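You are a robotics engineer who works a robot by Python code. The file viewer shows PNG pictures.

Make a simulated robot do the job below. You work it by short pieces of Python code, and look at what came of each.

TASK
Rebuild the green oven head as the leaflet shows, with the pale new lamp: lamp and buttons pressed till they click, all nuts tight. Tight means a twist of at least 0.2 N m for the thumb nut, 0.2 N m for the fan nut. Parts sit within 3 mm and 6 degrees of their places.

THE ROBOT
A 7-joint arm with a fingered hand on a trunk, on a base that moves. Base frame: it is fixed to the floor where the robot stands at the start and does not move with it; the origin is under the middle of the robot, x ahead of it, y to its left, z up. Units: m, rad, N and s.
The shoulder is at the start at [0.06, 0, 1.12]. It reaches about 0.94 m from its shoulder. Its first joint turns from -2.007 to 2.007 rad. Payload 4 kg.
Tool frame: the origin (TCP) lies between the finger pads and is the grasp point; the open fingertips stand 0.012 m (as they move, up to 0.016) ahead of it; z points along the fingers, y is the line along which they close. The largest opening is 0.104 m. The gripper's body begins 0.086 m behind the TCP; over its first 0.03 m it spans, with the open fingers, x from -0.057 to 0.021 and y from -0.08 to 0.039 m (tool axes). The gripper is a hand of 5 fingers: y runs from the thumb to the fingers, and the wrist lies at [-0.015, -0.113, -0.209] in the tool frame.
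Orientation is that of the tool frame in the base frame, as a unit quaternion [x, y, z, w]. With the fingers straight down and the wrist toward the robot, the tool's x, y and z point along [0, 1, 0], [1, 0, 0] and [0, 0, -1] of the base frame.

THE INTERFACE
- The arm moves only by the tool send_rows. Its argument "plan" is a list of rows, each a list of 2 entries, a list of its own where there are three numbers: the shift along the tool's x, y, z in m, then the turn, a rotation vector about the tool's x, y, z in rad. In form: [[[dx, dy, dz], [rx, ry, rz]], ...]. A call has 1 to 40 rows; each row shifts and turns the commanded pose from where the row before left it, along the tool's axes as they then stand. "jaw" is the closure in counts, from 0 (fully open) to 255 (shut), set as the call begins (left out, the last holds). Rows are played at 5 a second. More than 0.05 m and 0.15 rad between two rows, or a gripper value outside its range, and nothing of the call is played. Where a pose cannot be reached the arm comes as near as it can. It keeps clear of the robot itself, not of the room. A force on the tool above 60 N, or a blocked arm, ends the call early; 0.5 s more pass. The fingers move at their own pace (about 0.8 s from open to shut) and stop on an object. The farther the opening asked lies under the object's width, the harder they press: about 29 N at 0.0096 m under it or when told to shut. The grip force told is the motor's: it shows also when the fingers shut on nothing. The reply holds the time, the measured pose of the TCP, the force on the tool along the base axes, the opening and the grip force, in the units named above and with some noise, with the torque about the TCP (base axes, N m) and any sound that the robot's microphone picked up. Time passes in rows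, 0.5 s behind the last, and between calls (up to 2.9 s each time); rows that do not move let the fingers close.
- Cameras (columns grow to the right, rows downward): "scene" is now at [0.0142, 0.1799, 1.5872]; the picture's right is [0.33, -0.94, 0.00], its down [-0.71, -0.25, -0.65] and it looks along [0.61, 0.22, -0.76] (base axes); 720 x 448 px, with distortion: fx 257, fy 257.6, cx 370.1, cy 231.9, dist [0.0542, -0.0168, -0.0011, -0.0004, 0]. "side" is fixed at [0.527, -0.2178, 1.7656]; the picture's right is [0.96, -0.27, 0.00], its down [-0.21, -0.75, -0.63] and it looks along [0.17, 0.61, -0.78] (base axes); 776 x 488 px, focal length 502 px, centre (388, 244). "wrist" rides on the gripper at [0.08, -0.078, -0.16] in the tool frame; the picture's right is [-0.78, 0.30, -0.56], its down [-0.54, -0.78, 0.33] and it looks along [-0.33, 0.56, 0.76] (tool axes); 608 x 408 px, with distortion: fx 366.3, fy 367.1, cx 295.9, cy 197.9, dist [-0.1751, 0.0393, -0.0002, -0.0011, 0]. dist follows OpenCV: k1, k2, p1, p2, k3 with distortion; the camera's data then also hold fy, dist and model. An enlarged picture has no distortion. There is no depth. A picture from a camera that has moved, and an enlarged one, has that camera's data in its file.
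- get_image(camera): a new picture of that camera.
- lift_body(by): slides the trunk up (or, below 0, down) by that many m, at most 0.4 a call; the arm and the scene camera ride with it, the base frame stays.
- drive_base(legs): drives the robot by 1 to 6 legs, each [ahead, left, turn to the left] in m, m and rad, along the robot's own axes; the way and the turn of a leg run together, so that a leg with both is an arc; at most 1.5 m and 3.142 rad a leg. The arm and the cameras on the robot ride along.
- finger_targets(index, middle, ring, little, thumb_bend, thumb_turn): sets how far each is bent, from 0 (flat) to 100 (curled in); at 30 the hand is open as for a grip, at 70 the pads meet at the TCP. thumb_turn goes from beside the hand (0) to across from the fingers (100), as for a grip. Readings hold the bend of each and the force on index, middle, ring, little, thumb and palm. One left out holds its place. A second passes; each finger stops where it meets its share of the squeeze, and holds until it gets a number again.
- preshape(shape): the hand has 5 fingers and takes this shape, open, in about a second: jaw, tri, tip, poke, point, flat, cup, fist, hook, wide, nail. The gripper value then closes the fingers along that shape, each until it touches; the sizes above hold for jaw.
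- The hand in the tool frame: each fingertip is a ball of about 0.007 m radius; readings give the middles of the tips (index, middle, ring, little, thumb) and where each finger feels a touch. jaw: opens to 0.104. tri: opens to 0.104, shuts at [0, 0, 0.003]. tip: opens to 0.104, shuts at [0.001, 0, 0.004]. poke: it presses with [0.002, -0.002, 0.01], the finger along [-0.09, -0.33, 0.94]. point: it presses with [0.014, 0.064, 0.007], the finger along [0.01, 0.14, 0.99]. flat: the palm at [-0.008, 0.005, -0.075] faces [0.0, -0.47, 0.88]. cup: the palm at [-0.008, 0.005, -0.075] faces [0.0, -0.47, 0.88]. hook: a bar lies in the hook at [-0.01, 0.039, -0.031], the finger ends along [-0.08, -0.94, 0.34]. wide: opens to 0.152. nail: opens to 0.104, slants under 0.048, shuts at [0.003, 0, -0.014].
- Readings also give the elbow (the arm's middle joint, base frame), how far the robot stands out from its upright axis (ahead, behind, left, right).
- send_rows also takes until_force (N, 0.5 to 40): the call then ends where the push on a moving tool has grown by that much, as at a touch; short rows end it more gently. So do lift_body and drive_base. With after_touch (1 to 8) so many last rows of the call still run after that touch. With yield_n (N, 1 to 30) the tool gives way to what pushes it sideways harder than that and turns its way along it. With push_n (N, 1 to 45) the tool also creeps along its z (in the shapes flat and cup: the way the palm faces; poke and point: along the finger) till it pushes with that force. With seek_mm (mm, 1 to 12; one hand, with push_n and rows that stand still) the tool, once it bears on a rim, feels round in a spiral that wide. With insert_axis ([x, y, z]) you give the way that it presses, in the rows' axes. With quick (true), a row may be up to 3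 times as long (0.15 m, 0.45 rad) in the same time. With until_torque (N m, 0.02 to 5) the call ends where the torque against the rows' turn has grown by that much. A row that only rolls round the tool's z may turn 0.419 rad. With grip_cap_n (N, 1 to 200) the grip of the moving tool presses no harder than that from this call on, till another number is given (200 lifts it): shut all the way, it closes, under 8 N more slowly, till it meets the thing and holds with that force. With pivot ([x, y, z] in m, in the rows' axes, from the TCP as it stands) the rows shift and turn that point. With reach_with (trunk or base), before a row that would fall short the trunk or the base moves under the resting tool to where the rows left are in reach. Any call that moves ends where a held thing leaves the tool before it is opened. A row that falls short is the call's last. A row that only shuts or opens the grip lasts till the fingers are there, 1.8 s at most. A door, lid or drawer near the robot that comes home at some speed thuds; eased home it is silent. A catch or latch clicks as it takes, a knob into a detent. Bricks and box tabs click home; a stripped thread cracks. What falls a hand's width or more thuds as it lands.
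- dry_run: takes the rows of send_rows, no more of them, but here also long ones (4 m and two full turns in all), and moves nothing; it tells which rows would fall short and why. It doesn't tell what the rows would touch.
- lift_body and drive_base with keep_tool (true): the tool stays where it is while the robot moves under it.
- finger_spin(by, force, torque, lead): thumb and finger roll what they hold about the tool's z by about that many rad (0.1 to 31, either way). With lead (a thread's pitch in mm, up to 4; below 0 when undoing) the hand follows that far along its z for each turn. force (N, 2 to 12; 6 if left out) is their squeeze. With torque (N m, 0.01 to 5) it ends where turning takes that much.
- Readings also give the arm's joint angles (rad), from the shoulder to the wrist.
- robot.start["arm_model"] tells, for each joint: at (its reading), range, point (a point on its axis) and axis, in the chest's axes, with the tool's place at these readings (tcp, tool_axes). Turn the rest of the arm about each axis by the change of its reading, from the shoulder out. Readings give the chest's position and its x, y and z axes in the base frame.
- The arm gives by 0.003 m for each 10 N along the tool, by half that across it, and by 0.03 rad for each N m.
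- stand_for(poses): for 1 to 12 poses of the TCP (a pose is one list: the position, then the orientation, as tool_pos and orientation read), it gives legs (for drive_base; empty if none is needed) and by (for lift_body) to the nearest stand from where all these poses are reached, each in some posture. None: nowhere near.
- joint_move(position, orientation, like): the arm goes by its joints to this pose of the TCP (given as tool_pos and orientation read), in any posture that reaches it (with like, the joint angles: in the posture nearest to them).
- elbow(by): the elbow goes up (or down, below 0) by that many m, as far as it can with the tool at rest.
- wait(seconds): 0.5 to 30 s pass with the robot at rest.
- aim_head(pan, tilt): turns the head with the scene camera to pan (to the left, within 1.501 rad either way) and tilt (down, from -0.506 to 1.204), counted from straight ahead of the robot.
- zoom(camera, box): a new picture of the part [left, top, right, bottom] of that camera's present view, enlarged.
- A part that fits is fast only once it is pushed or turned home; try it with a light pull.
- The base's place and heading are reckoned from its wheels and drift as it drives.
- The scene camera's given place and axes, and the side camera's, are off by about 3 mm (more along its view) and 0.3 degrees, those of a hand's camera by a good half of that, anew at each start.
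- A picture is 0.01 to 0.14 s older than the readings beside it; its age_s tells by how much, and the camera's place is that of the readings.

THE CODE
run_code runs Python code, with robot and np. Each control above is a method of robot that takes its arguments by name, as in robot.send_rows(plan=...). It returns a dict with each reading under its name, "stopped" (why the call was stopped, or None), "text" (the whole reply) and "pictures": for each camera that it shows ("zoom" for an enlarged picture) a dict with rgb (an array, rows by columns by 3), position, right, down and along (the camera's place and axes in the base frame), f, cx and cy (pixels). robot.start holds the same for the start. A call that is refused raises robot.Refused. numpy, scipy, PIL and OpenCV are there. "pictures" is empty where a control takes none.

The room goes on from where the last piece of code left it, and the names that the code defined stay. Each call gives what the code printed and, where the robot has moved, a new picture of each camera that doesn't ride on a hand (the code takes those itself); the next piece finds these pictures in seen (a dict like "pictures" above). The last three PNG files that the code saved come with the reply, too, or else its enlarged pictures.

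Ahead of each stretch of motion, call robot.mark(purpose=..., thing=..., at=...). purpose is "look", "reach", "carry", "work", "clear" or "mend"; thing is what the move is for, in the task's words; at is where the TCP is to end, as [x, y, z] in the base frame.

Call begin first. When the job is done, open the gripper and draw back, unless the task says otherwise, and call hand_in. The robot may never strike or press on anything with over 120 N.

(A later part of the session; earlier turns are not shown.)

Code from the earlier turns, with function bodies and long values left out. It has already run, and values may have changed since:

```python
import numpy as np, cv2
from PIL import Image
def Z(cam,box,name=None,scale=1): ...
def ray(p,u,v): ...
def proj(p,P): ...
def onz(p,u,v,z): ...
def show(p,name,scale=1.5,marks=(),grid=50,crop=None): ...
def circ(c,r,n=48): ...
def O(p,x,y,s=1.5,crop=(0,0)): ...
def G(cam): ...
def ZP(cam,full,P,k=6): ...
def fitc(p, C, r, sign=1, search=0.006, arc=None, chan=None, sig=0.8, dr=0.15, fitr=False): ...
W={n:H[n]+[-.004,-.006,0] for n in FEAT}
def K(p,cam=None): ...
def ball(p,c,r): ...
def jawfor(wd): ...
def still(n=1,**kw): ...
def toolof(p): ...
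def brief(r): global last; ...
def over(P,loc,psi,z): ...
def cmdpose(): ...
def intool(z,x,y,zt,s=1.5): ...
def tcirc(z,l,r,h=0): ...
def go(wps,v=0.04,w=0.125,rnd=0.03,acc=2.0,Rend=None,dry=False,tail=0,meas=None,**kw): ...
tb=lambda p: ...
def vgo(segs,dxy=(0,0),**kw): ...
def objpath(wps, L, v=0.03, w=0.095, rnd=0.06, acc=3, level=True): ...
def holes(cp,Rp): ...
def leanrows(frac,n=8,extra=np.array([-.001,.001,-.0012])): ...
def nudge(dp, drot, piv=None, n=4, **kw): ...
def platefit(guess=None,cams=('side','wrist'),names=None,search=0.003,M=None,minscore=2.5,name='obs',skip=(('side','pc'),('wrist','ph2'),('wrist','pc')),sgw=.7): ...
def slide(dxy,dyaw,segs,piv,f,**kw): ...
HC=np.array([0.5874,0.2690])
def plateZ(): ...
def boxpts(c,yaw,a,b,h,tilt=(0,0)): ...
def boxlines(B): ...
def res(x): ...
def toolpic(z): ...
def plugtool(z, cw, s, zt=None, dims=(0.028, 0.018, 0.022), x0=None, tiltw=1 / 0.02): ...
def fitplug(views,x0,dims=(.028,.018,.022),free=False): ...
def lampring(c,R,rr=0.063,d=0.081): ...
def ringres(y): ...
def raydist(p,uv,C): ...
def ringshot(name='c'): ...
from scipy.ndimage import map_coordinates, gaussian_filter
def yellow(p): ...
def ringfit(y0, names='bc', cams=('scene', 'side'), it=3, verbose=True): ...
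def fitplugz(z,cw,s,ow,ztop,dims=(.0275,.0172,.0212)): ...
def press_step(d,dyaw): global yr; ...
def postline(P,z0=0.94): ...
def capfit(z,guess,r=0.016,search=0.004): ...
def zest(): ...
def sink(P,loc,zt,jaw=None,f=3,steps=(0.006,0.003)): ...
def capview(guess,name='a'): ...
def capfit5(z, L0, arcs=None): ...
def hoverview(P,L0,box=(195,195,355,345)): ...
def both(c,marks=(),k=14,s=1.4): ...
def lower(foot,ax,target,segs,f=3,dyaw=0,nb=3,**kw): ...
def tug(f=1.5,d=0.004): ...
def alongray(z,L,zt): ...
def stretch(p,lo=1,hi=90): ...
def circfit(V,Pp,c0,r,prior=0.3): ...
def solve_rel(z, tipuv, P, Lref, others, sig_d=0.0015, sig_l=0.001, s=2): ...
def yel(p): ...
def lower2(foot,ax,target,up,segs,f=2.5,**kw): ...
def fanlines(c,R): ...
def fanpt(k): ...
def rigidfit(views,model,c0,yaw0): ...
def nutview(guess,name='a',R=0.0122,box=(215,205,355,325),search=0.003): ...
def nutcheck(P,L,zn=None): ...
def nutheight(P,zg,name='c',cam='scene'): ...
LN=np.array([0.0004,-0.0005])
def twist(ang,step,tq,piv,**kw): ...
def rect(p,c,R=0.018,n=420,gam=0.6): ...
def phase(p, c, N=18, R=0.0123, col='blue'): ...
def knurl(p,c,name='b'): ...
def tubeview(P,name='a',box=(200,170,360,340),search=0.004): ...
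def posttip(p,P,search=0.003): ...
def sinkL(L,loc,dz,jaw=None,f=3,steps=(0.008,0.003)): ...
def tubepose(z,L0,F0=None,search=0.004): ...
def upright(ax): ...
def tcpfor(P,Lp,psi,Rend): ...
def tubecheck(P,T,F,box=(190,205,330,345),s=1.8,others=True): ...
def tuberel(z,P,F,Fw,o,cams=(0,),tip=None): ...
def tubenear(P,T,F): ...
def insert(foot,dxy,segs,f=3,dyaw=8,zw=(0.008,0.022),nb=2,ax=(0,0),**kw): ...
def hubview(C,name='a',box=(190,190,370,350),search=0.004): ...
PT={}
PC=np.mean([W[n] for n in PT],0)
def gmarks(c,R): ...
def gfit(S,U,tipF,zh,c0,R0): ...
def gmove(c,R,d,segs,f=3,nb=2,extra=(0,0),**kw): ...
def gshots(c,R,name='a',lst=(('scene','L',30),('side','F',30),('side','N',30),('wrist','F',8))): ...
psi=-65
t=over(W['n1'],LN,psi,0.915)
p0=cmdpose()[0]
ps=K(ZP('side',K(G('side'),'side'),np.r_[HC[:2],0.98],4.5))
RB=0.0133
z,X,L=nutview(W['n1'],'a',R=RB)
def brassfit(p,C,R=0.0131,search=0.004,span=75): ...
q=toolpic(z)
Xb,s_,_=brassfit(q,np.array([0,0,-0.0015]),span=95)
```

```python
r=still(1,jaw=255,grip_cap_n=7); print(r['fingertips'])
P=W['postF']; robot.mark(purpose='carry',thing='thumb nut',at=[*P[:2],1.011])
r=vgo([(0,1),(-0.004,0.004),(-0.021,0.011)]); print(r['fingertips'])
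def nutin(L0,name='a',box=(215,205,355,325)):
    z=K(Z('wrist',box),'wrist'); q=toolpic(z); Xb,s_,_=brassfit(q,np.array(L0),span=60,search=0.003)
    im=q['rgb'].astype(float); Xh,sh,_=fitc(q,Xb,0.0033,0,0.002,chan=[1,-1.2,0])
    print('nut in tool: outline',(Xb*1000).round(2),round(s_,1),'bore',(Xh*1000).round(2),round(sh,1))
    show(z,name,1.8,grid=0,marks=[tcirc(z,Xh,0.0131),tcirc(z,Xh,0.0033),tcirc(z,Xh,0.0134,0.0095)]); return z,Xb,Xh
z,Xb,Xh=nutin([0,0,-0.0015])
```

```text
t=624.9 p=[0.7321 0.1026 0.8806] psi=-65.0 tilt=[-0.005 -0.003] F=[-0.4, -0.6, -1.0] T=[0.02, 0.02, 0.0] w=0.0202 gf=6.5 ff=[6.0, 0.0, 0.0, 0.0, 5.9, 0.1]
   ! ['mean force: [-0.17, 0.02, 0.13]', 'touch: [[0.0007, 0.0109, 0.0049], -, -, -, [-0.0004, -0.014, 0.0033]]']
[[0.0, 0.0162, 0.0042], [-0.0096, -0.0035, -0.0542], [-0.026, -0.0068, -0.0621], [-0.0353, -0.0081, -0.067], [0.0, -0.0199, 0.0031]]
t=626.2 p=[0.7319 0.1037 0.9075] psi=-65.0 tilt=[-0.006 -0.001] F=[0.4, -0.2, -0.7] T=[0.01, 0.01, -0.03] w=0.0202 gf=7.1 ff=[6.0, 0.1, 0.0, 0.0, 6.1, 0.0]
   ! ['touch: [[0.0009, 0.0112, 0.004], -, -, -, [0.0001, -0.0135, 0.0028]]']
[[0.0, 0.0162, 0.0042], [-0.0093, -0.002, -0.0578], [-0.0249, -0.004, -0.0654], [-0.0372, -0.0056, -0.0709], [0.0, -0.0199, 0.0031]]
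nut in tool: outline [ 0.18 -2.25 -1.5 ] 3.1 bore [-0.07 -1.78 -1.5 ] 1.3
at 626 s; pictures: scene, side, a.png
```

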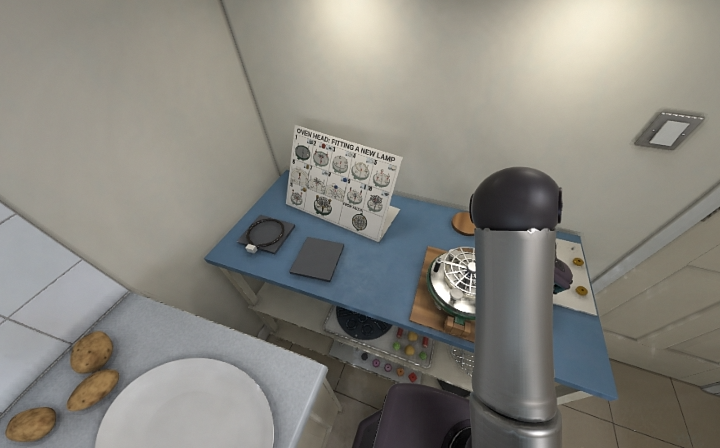

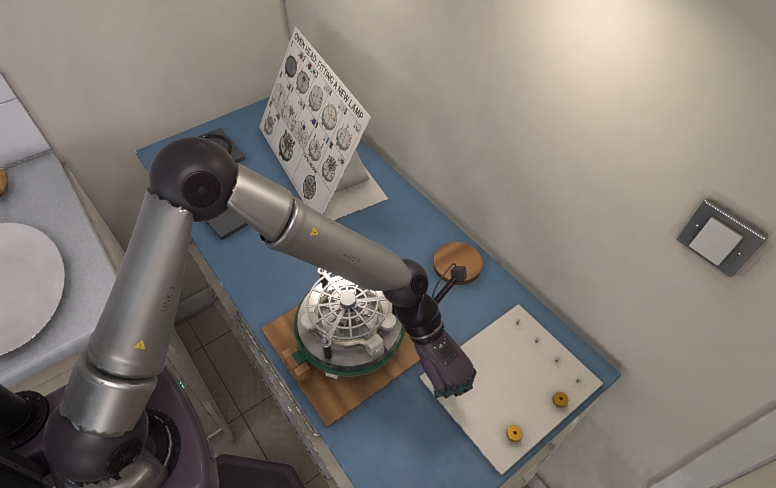

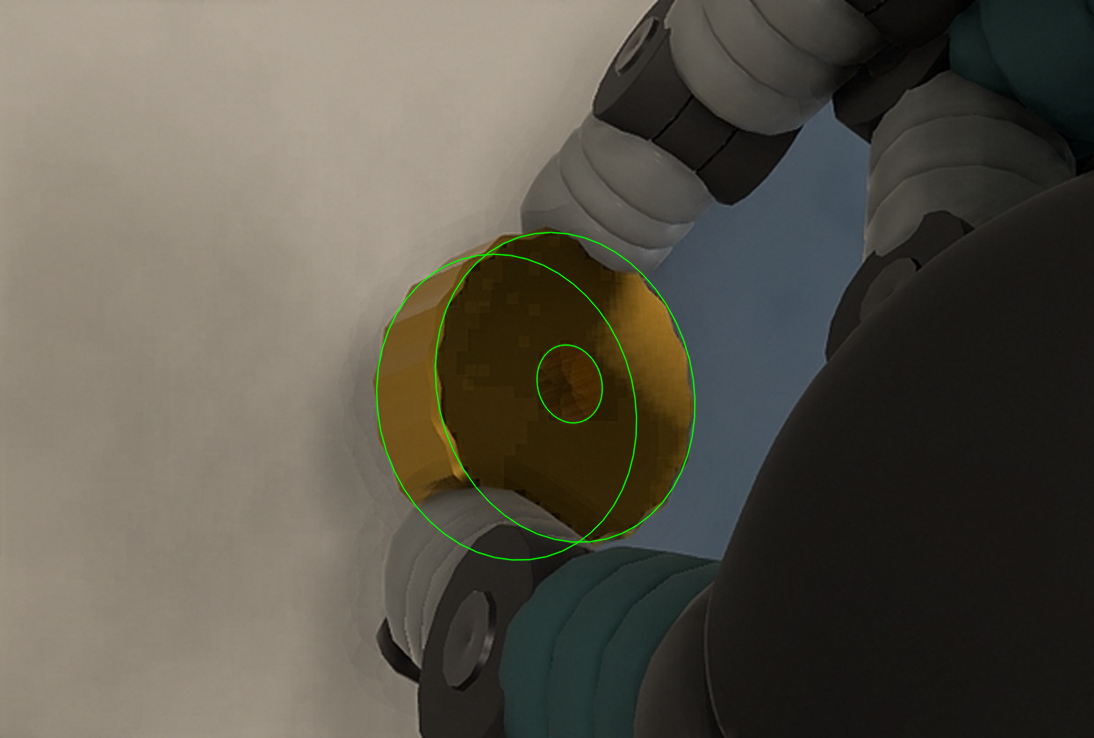

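```python
LNut=Xh.copy(); psi=-108; t=over(P,LNut,psi,1.043); p0=cmdpose()[0]
r=go([[p0[0],p0[1]+0.003,1.02,-72],[0.71,0.17,1.056,-92],[t[0]+0.005,t[1]-0.012,1.054,psi],t],meas=False,v=0.035)
z,Xb,Xh=nutin(LNut,box=(180,200,340,340)); tp,Rt=toolof(z); Nw=tp+Rt@Xh; print('nut-post',((Nw-P)*1000).round(2))
Xt,s_,_=fitc(z,P,0.0019,0,0.003); print('tip off',((Xt-P)*1000).round(2),s_)
show(z,'a',1.8,grid=0,marks=[tcirc(z,Xh,0.0131),tcirc(z,Xh,0.0033),tcirc(z,Xh,0.0134,0.0095),circ(Xt,0.0019)])
o=both(P+[0,0,0.02],marks=[circ(Nw,0.0131),circ(Nw,0.0033),circ(Nw-[0,0,0.0095],0.0134),circ(P,0.002)],k=14,s=1.2)
```

```text
t=628.9 p=[0.6747 0.2528 1.0429] psi=-107.9 tilt=[-0.002  0.   ] F=[-0.6, -1.0, -0.3] T=[0.02, 0.01, -0.01] w=0.0202 gf=6.8 ff=[6.0, 0.0, 0.1, 0.0, 6.0, 0.1]
   ! ['touch: [[0.0011, 0.0111, 0.0038], -, -, -, [0.0007, -0.0147, 0.0025]]']
   q [-0.562, 0.784, -0.656, 1.274, -0.058, 1.613, 2.222]
nut in tool: outline [ 0.27 -2.36 -1.5 ] 3.1 bore [ 0.06 -1.71 -1.5 ] 1.2
nut-post [ 0.43  0.65 38.16]
tip off [2.94 2.47 0.  ] 3.007870898491778
at 629 s; pictures: scene, side, a.png, b.png, c.png
```

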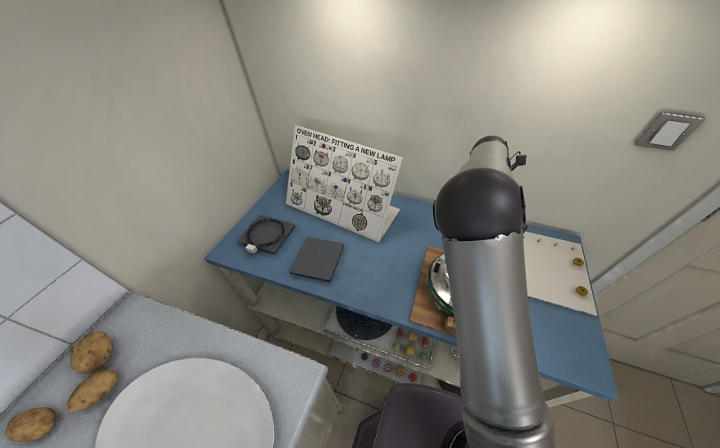

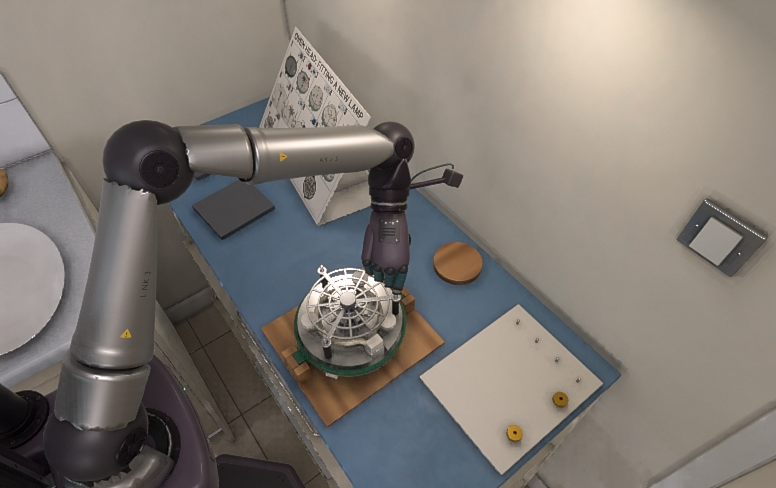

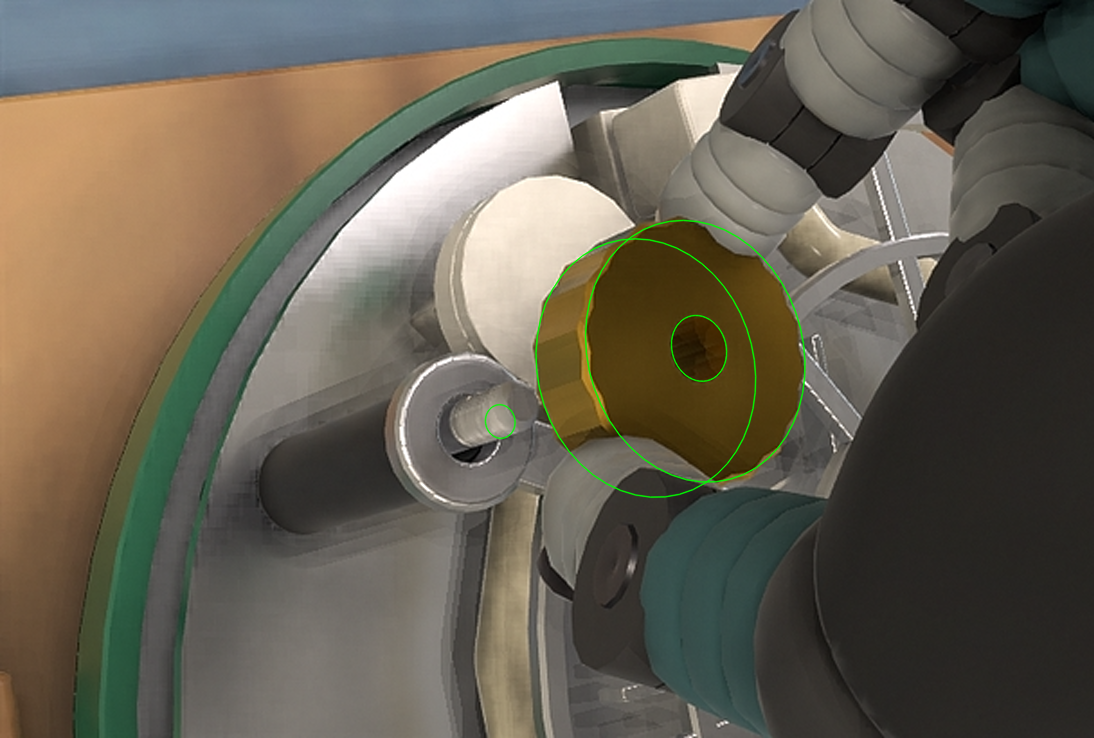

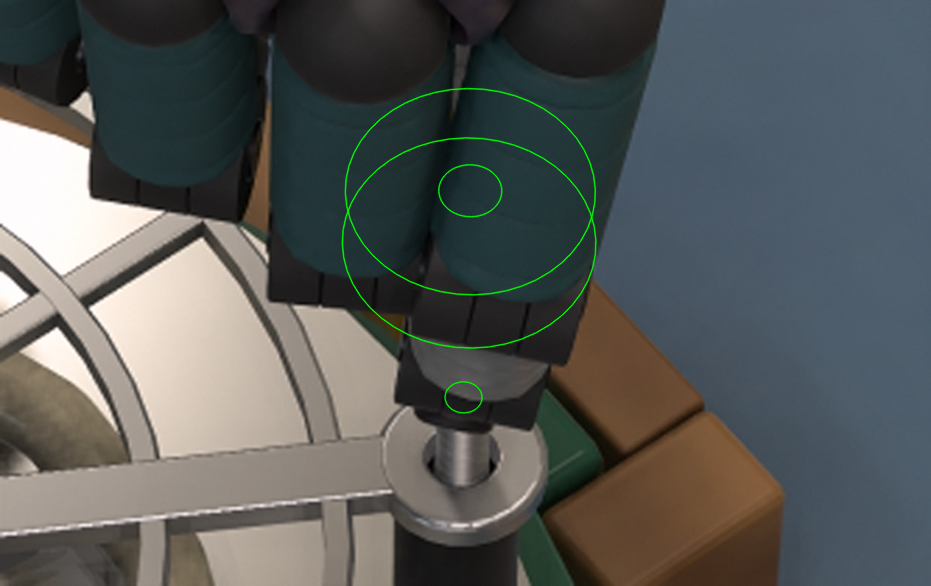

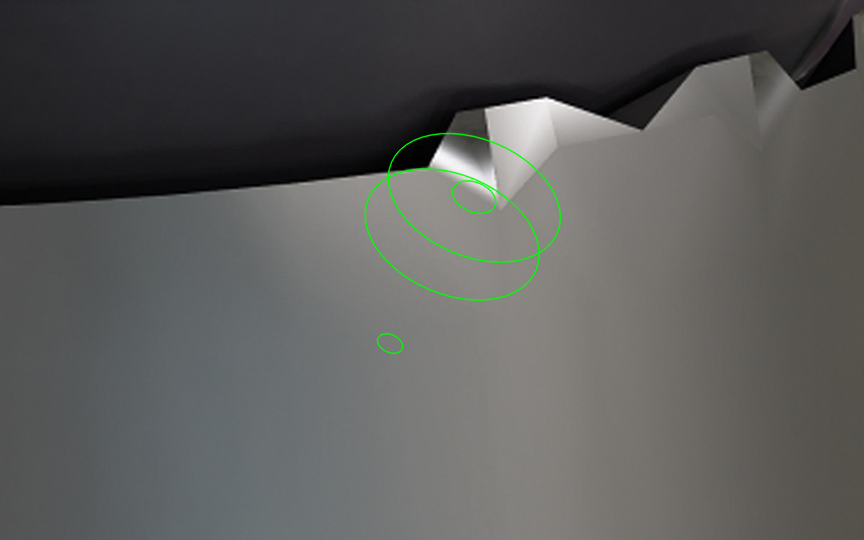

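```python
pw=K(G('wrist'),'wrist'); show(pw,'b',1.7,grid=0,marks=[W[n] for n in PT]+[np.r_[PC[:2],1.005]]+[W['n2'],W['n3']])
zp=K(ZP('wrist',pw,P-[0,0,0.004],9)); show(zp,'a',1.6,grid=0,marks=[P])
```

```text
at 629 s; pictures: b.png, a.png
```

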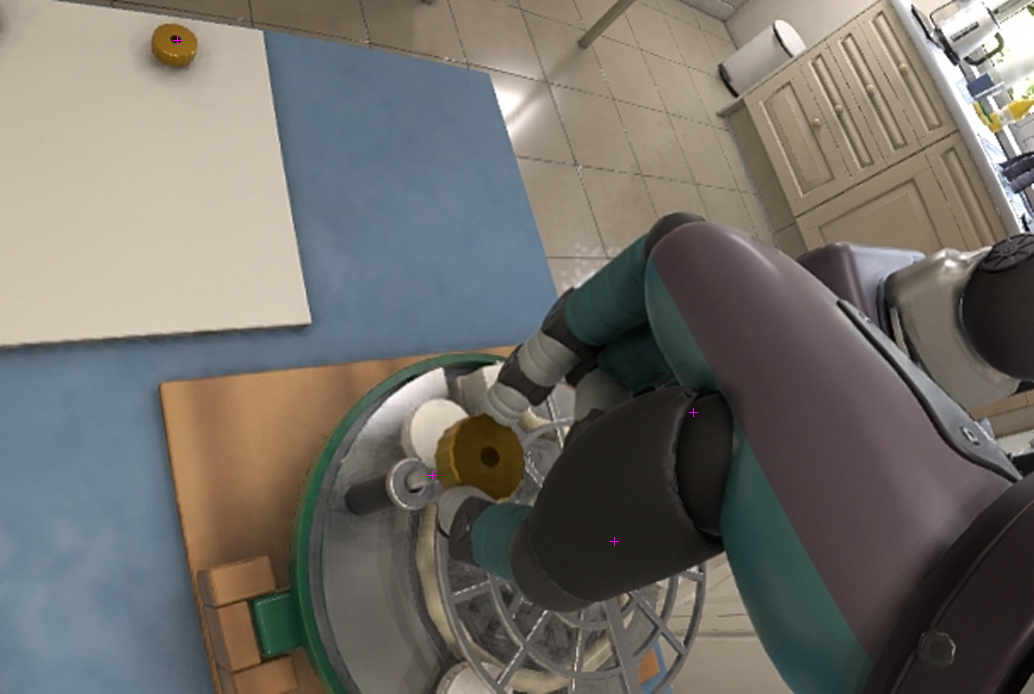

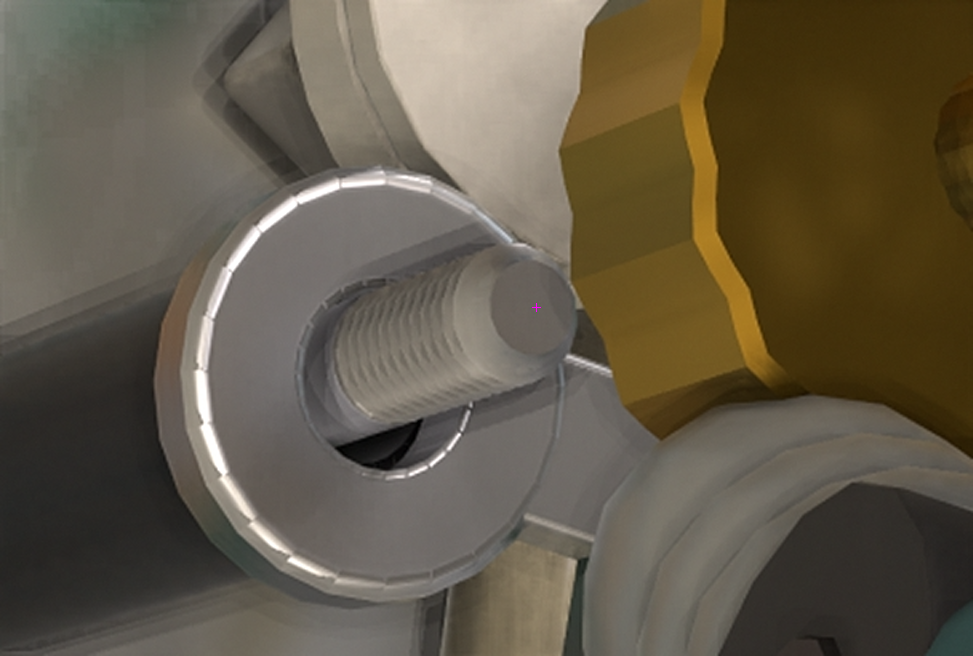

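```python
Pt=onz(*O(zp,532,308,1.6),1.0062); Ee=onz(*O(zp,385,378,1.6),0.9925); EO=Ee-Pt; print('tip',((Pt-P)*1000).round(2),'eye-tip',(EO*1000).round(2))
Ec,s_,rr=fitc(zp,Ee,0.0088,0,0.0006,fitr=True,arc=None); print(((Ec-Pt)*1000).round(2),s_,rr)
ref=rect(zp,np.r_[Pt[:2],0.9925],R=0.016,n=400,gam=1)
r=vgo([(0.0165,0.0055),(0.005,0.0025)],dxy=(Pt-Nw)[:2],until_force=2.5)
def nutnear(P,L0,ref,zref=0.9925):
    z,Xb,Xh=nutin(L0,box=(180,200,340,340)); tp,Rt=toolof(z); Nw=tp+Rt@Xh
    zp=K(ZP('wrist',K(G('wrist'),'wrist'),np.r_[P[:2],zref],7)); cur=rect(zp,np.r_[P[:2],zref],R=0.016,n=400,gam=1)
    v=np.array(zp['position'])[:2]-P[:2]; v/=np.linalg.norm(v); g=np.linspace(-0.016,0.016,400); XX,YY=np.meshgrid(g,-g); rr=np.hypot(XX,YY)
    M=((XX*v[0]+YY*v[1])>0.0035)&(rr>0.006)&(rr<0.0115)
    def gr(a):
        a=gaussian_filter(a.astype(float).mean(2),1.5); gy,gx=np.gradient(a); m=np.sqrt(np.hypot(gx,gy)); return m
    A,B=gr(ref),gr(cur); best=[]
    for dy in range(-40,41,1):
        for dx in range(-40,41,1):
            b=B[np.roll(M,(dy,dx),(0,1))]; a=A[M]; best.append((np.corrcoef(a,b)[0,1],dx,dy))
    cc,dx,dy=max(best); off=np.array([dx,-dy,0])*0.032/399; Pm=P+off
    print('post seen off',(off*1000).round(2),'corr',round(cc,2),'nut-post',((Nw-Pm)*1000).round(2),'z',tp[2].round(4),last['tool_pos'][2],cmdpose()[0][2].round(4))
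    Image.fromarray(np.hstack([ref,np.roll(cur,(-dy,-dx),(0,1))])).save('b.png'); return z,Xh,Nw,Pm
z,Xh,Nw,Pm=nutnear(P,LNut,ref)
```

```text
tip [0.18 0.06 0.  ] eye-tip [  0.02   0.89 -13.7 ]
[ -0.1    1.02 -13.7 ] 6.255818753400703 0.008688159701970823
t=630.4 p=[0.674  0.2543 1.0221] psi=-107.9 tilt=[0. 0.] F=[-0.2, -0.6, -1.2] T=[0.01, 0.02, -0.03] w=0.0202 gf=7.0 ff=[5.9, 0.0, 0.1, 0.0, 5.9, 0.1]
   ! ['touch: [[0.0013, 0.0105, 0.0035], -, -, -, [0.0002, -0.0146, 0.0031]]']
nut in tool: outline [ 0.27 -2.36 -1.5 ] 3.0 bore [ 0.08 -1.72 -1.5 ] 1.2
post seen off [ 0.32 -1.28  0.  ] corr 0.93 nut-post [ 0.62  0.26 18.05] z 1.0227 1.0221 1.0218
at 630 s; pictures: scene, side, a.png, b.png
```

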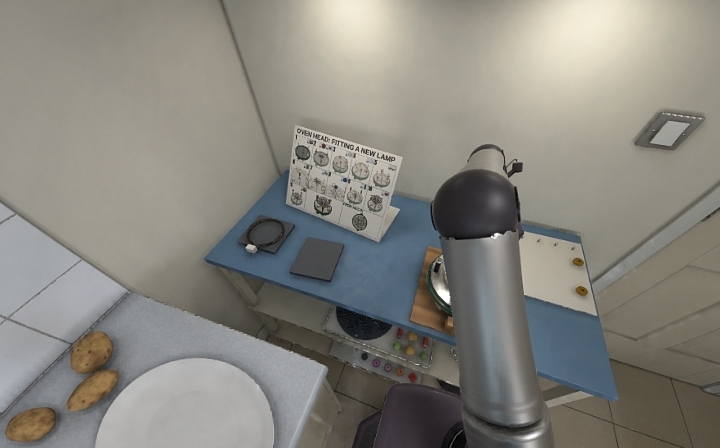

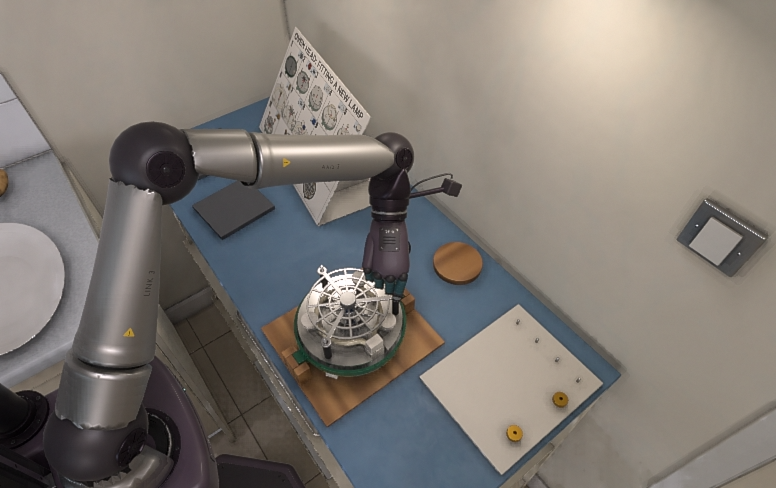

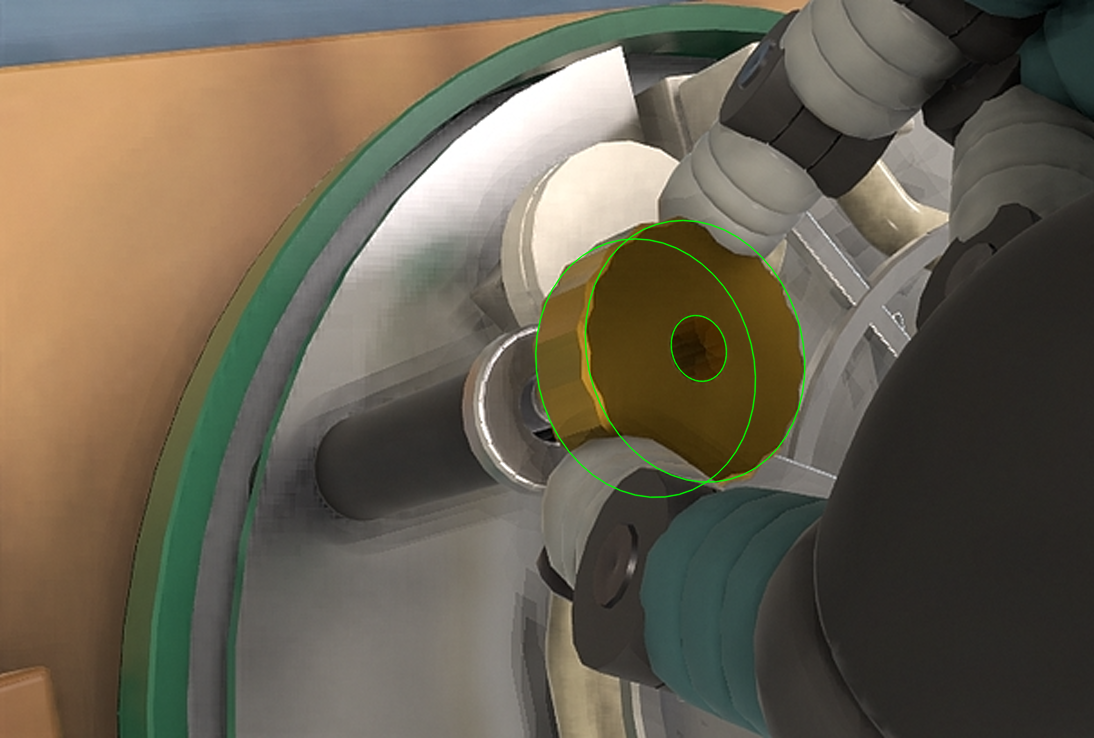

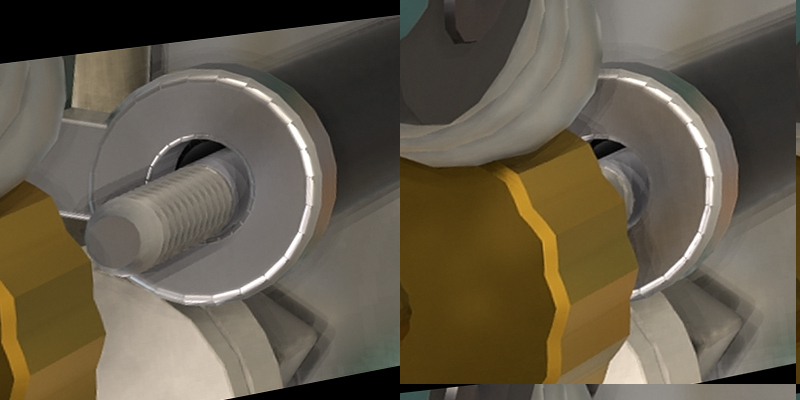

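```python
r=vgo([(0.002,0.002),(0.013,0.001)],dxy=(-0.0004,-0.00015),until_force=2.5)
z,Xh,Nw,Pm=nutnear(P,LNut,ref)
```

```text
t=633.7 p=[0.673  0.2509 1.0111] psi=-107.9 tilt=[0. 0.] F=[2.3, 1.9, 0.1] T=[0.01, -0.01, 0.0] w=0.0195 gf=7.4 ff=[5.4, 0.0, 0.1, 0.0, 7.0, 0.0]
   ! ['touch: [[0.0008, 0.01, 0.0039], -, -, -, [-0.0001, -0.0151, 0.0031]]', "stopped in row 14: the force on the tool changed by as much as was asked; the commanded pose now lies on the row's line, as far along as the tool got"]
nut in tool: outline [ 0.37 -3.03 -1.5 ] 3.1 bore [ 0.32 -2.64 -1.5 ] 0.6
post seen off [-1.12 -2.01  0.  ] corr 0.41 nut-post [0.42 0.56 5.94] z 1.0106 1.0111 1.0087
at 634 s; pictures: scene, side, a.png, b.png
```

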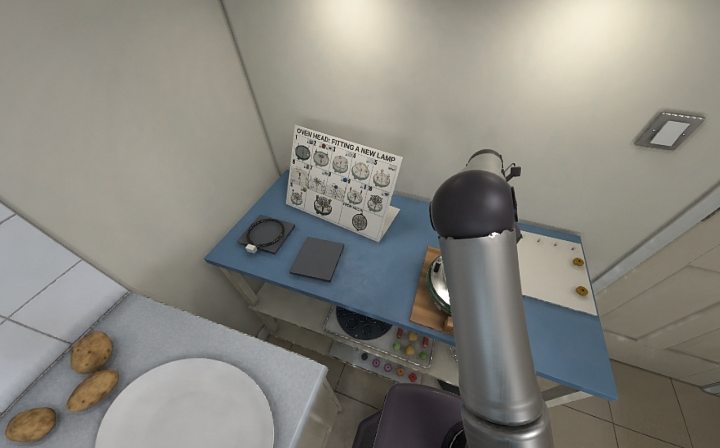

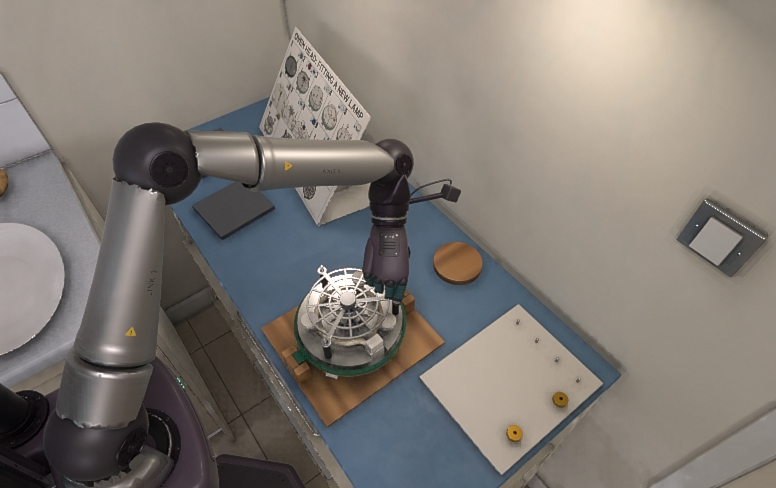

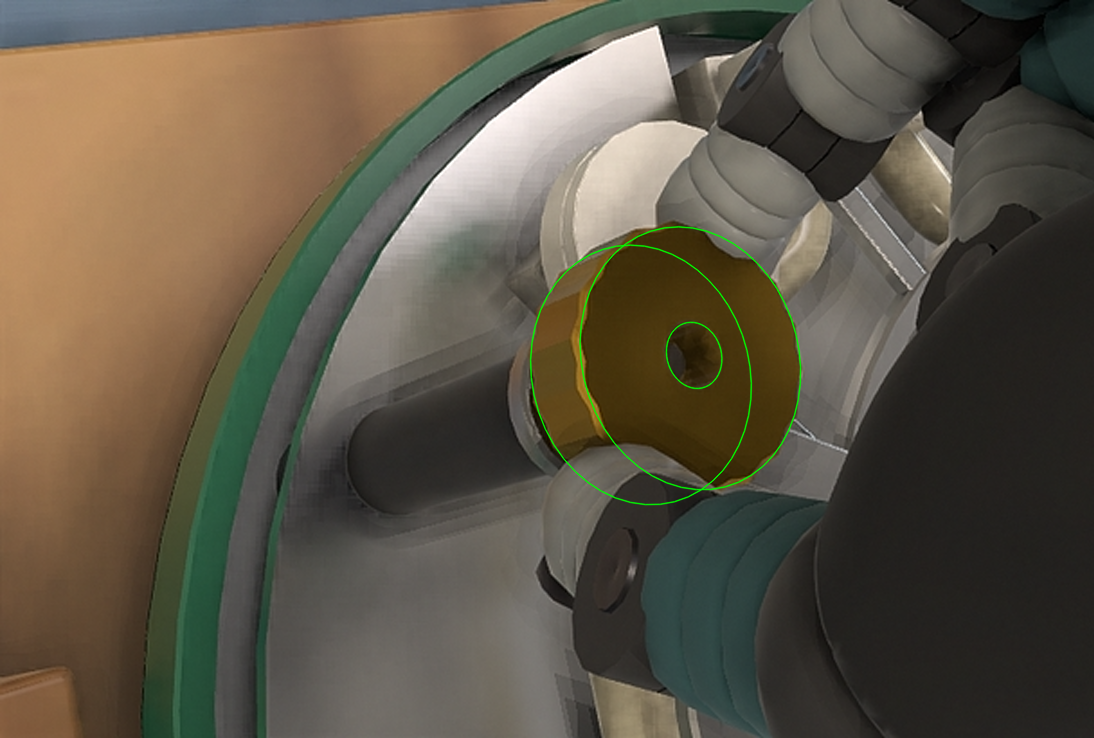

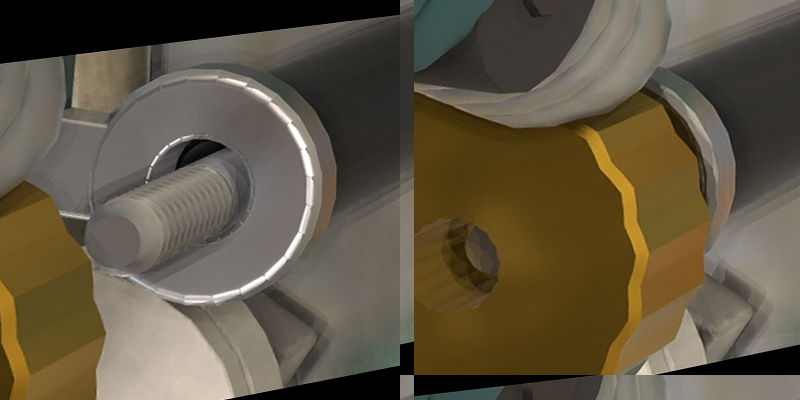

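```python
r=vgo([(0.0002,0.0001),(0.005,0.0007)],dxy=(0.0007,0.0007),until_force=2.5)
z,Xh,Nw,Pm=nutnear(P,LNut,ref)
```

```text
t=635.3 p=[0.6735 0.2533 1.0095] psi=-107.9 tilt=[-0.002  0.   ] F=[-0.6, -0.3, 0.2] T=[-0.02, 0.03, 0.0] w=0.02 gf=6.7 ff=[7.0, 0.0, 0.0, 0.0, 6.7, 0.0]
   ! ['touch: [[0.0003, 0.0108, 0.004], -, -, -, [-0.0001, -0.0135, 0.0032]]', "stopped in row 6: the force on the tool changed by as much as was asked; the commanded pose now lies on the row's line, as far along as the tool got"]
nut in tool: outline [-0.01 -2.18 -1.5 ] 3.1 bore [-0.04 -1.77 -1.5 ] 0.6
post seen off [-0.24 -0.64  0.  ] corr 0.4 nut-post [-0.16  0.11  4.68] z 1.0094 1.0095 1.0087
at 635 s; pictures: scene, side, a.png, b.png
```

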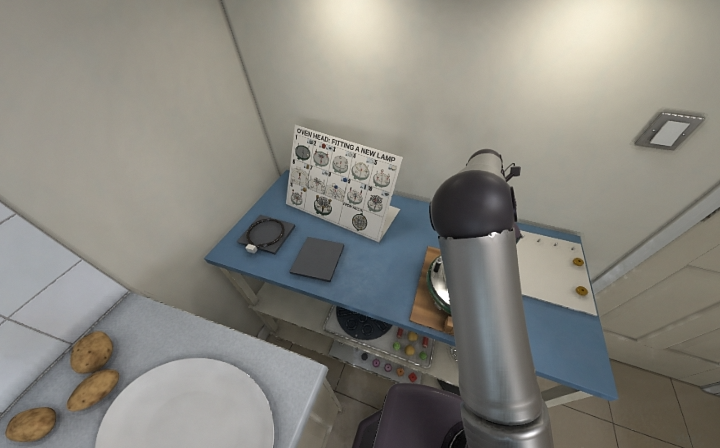

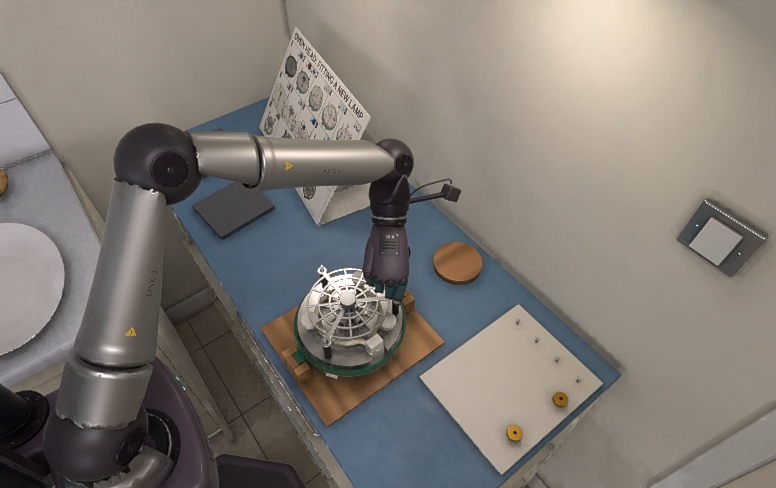

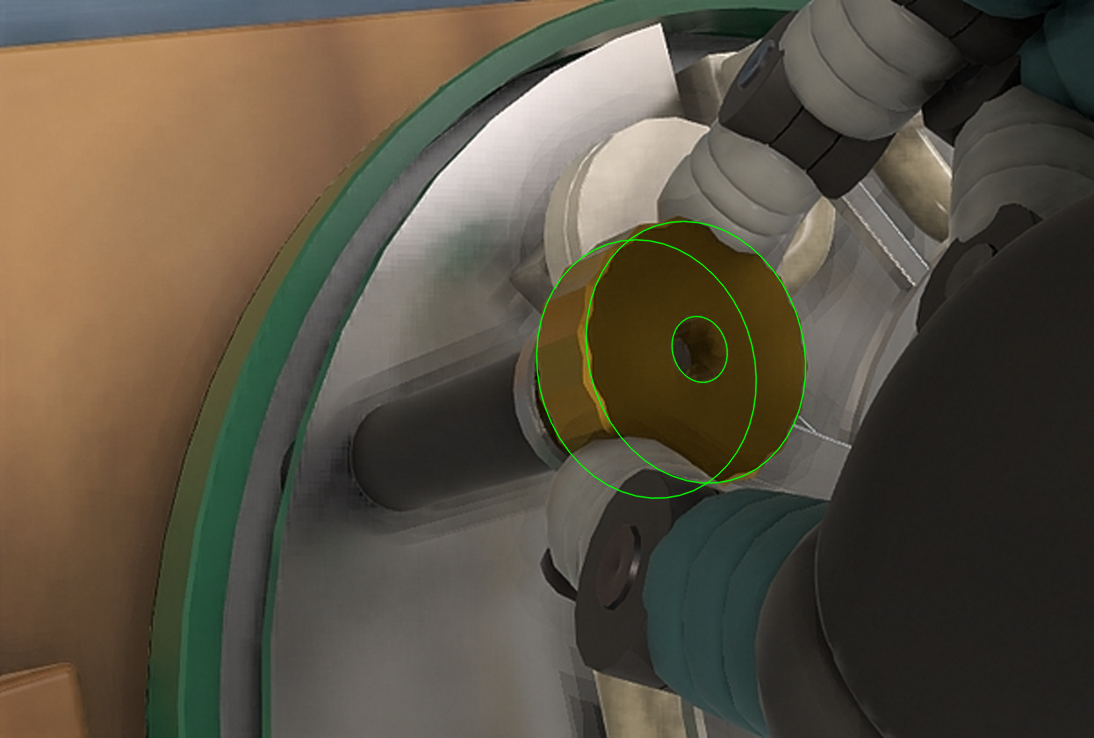

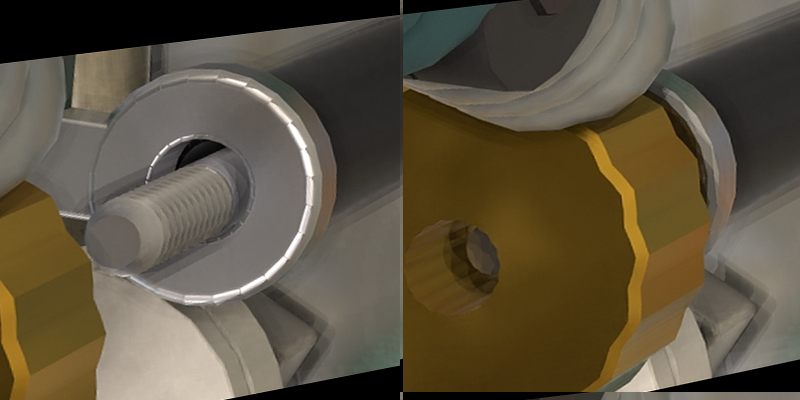

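```python
robot.mark(purpose='work',thing='thumb nut',at=[*P[:2],1.0055])
r=brief(robot.finger_spin(by=12.6,force=6,lead=1.0)); print(r['fingertips'])
def nutdepth(P,L0,name='a'):
    # nut on the post: top centre in the tool, and depth of the post's tip in its bore
    z=K(Z('wrist',(215,205,355,325)),'wrist'); tp,Rt=toolof(z); q=toolpic(z); Xb,s_,_=brassfit(q,np.array(L0),span=60,search=0.004); Xh,sh,_=fitc(q,Xb+[-0.0002,0.0004,0],0.0033,0,0.0012,chan=[1,-1.2,0])
    o,d=ray(z,*proj(z,tp+Rt@Xh)); t=((P[:2]-o[:2])@d[:2])/(d[:2]@d[:2]); Tt=o+d*t
    print('in tool',(Xb*1000).round(2),(Xh*1000).round(2),round(sh,1),'top z on axis',Tt[2].round(4),'lateral',((Tt-P)[:2]*1000).round(2),'z',tp[2].round(4),last['tool_pos'][2])
    show(z,name,1.8,grid=0,marks=[tcirc(z,Xh,0.0131),tcirc(z,Xh,0.0033)]+[ball(z,tp+Rt@np.array(t),.0065) for t in (last['fingertips'][0],last['fingertips'][4])])
    zb_=K(ZP('wrist',K(G('wrist'),'wrist'),tp+Rt@Xh,14)); im=(255*(zb_['rgb']/255.)**0.6).astype(np.uint8); Image.fromarray(im).save('b.png'); return z,Xh
z,Xh=nutdepth(P,LNut)
```

```text
t=671.4 p=[0.6742 0.2522 1.0075] psi=-107.9 tilt=[0. 0.] F=[-0.5, -0.3, 0.4] T=[0.0, 0.02, -0.02] w=0.0281 gf=0.1 ff=[0.0, 0.1, 0.1, 0.1, 0.0, 0.0]
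   ! ['fingers rolled: 12.654', 'strokes: 18']
[[0.0049, 0.019, 0.0028], [-0.0095, -0.0028, -0.0508], [-0.0252, -0.0048, -0.0587], [-0.0375, -0.0059, -0.0651], [-0.0046, -0.0238, 0.0027]]
in tool [ 0.09 -1.82 -1.5 ] [-0.2  -1.77 -1.5 ] 1.0 top z on axis 1.0085 lateral [-0.03  0.06] z 1.0077 1.0075
at 671 s; pictures: scene, side, a.png, b.png
```

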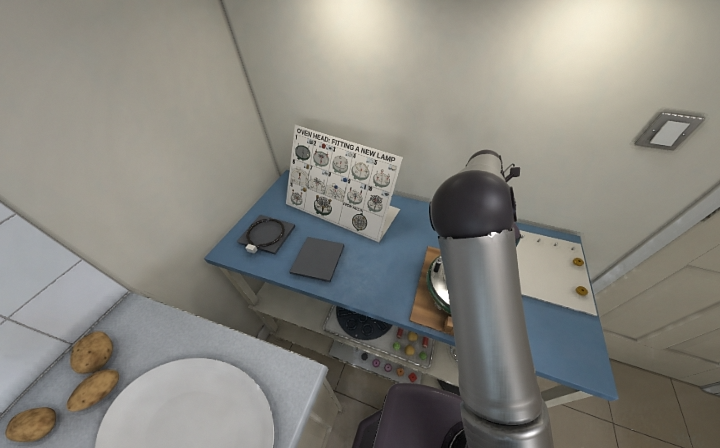

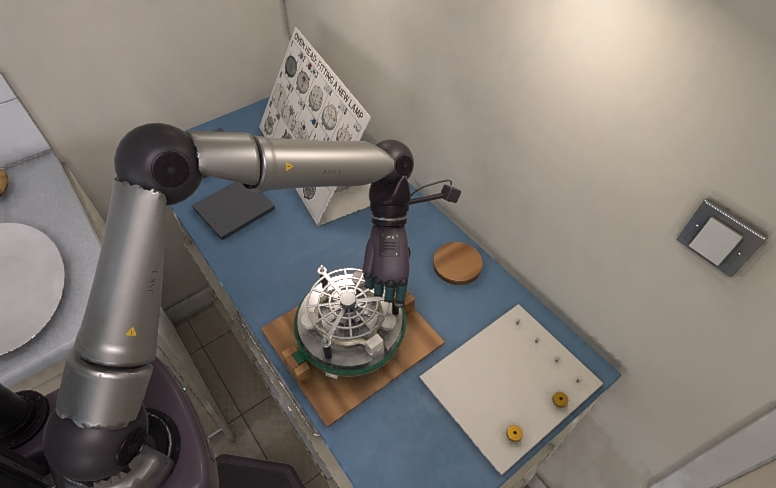

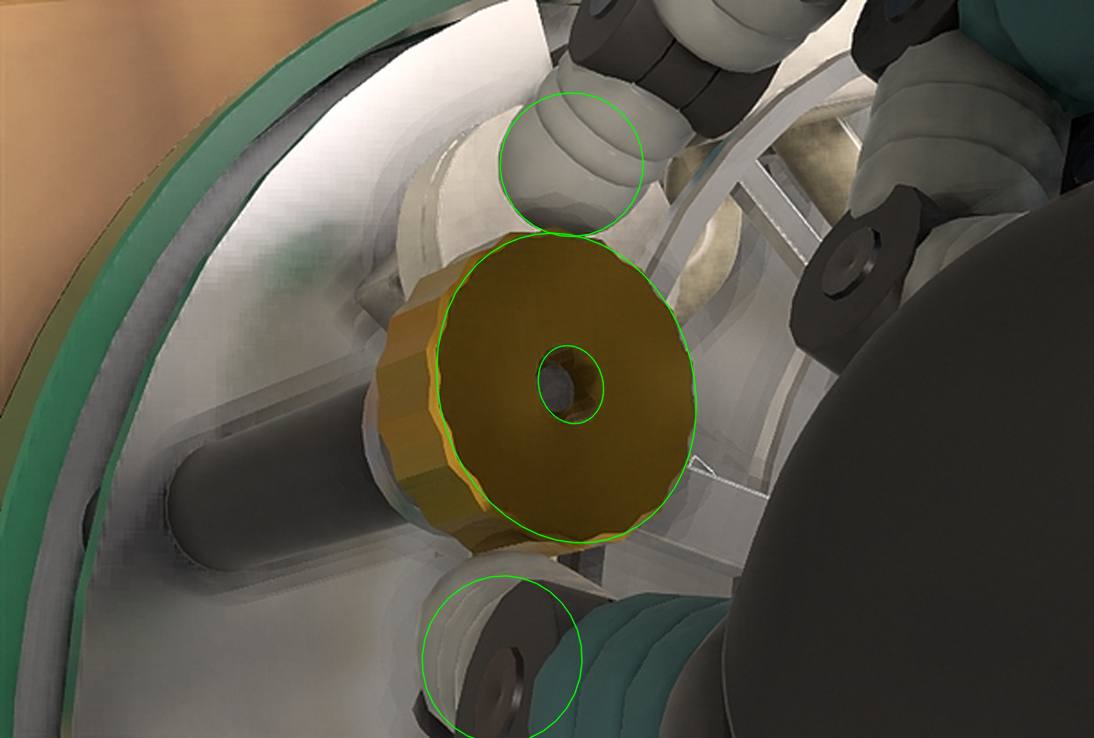

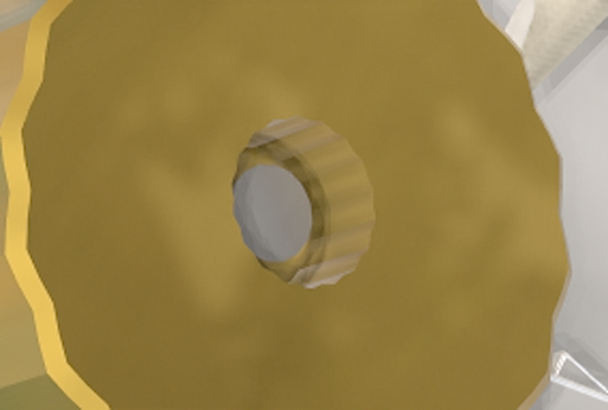

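```python
r=brief(robot.finger_spin(by=15,force=6,lead=0.9)); print(r['fingertips'])
z,Xh=nutdepth(P,LNut)
```

```text
t=751.6 p=[0.663  0.2609 1.0054] psi=-136.4 tilt=[-0.013 -0.01 ] F=[-0.1, -0.4, 0.3] T=[-0.02, 0.0, 0.02] w=0.079 gf=0.0 ff=[0.0, 0.1, 0.0, 0.0, 0.0, 0.1]
   ! ['mean force: [-1.31, 0.12, 0.23]', 'fingers rolled: 13.352', 'strokes: 19']
[[-0.0014, 0.0458, 0.0037], [-0.0086, -0.0035, -0.0482], [-0.0251, -0.0067, -0.0572], [-0.0359, -0.0082, -0.062], [0.0006, -0.0467, 0.0028]]
in tool [ 3.34 -6.01 -1.5 ] [ 3.59 -5.52 -1.5 ] 0.8 top z on axis 1.0148 lateral [0.38 7.31] z 1.0059 1.0054
at 752 s; pictures: scene, side, a.png, b.png
```

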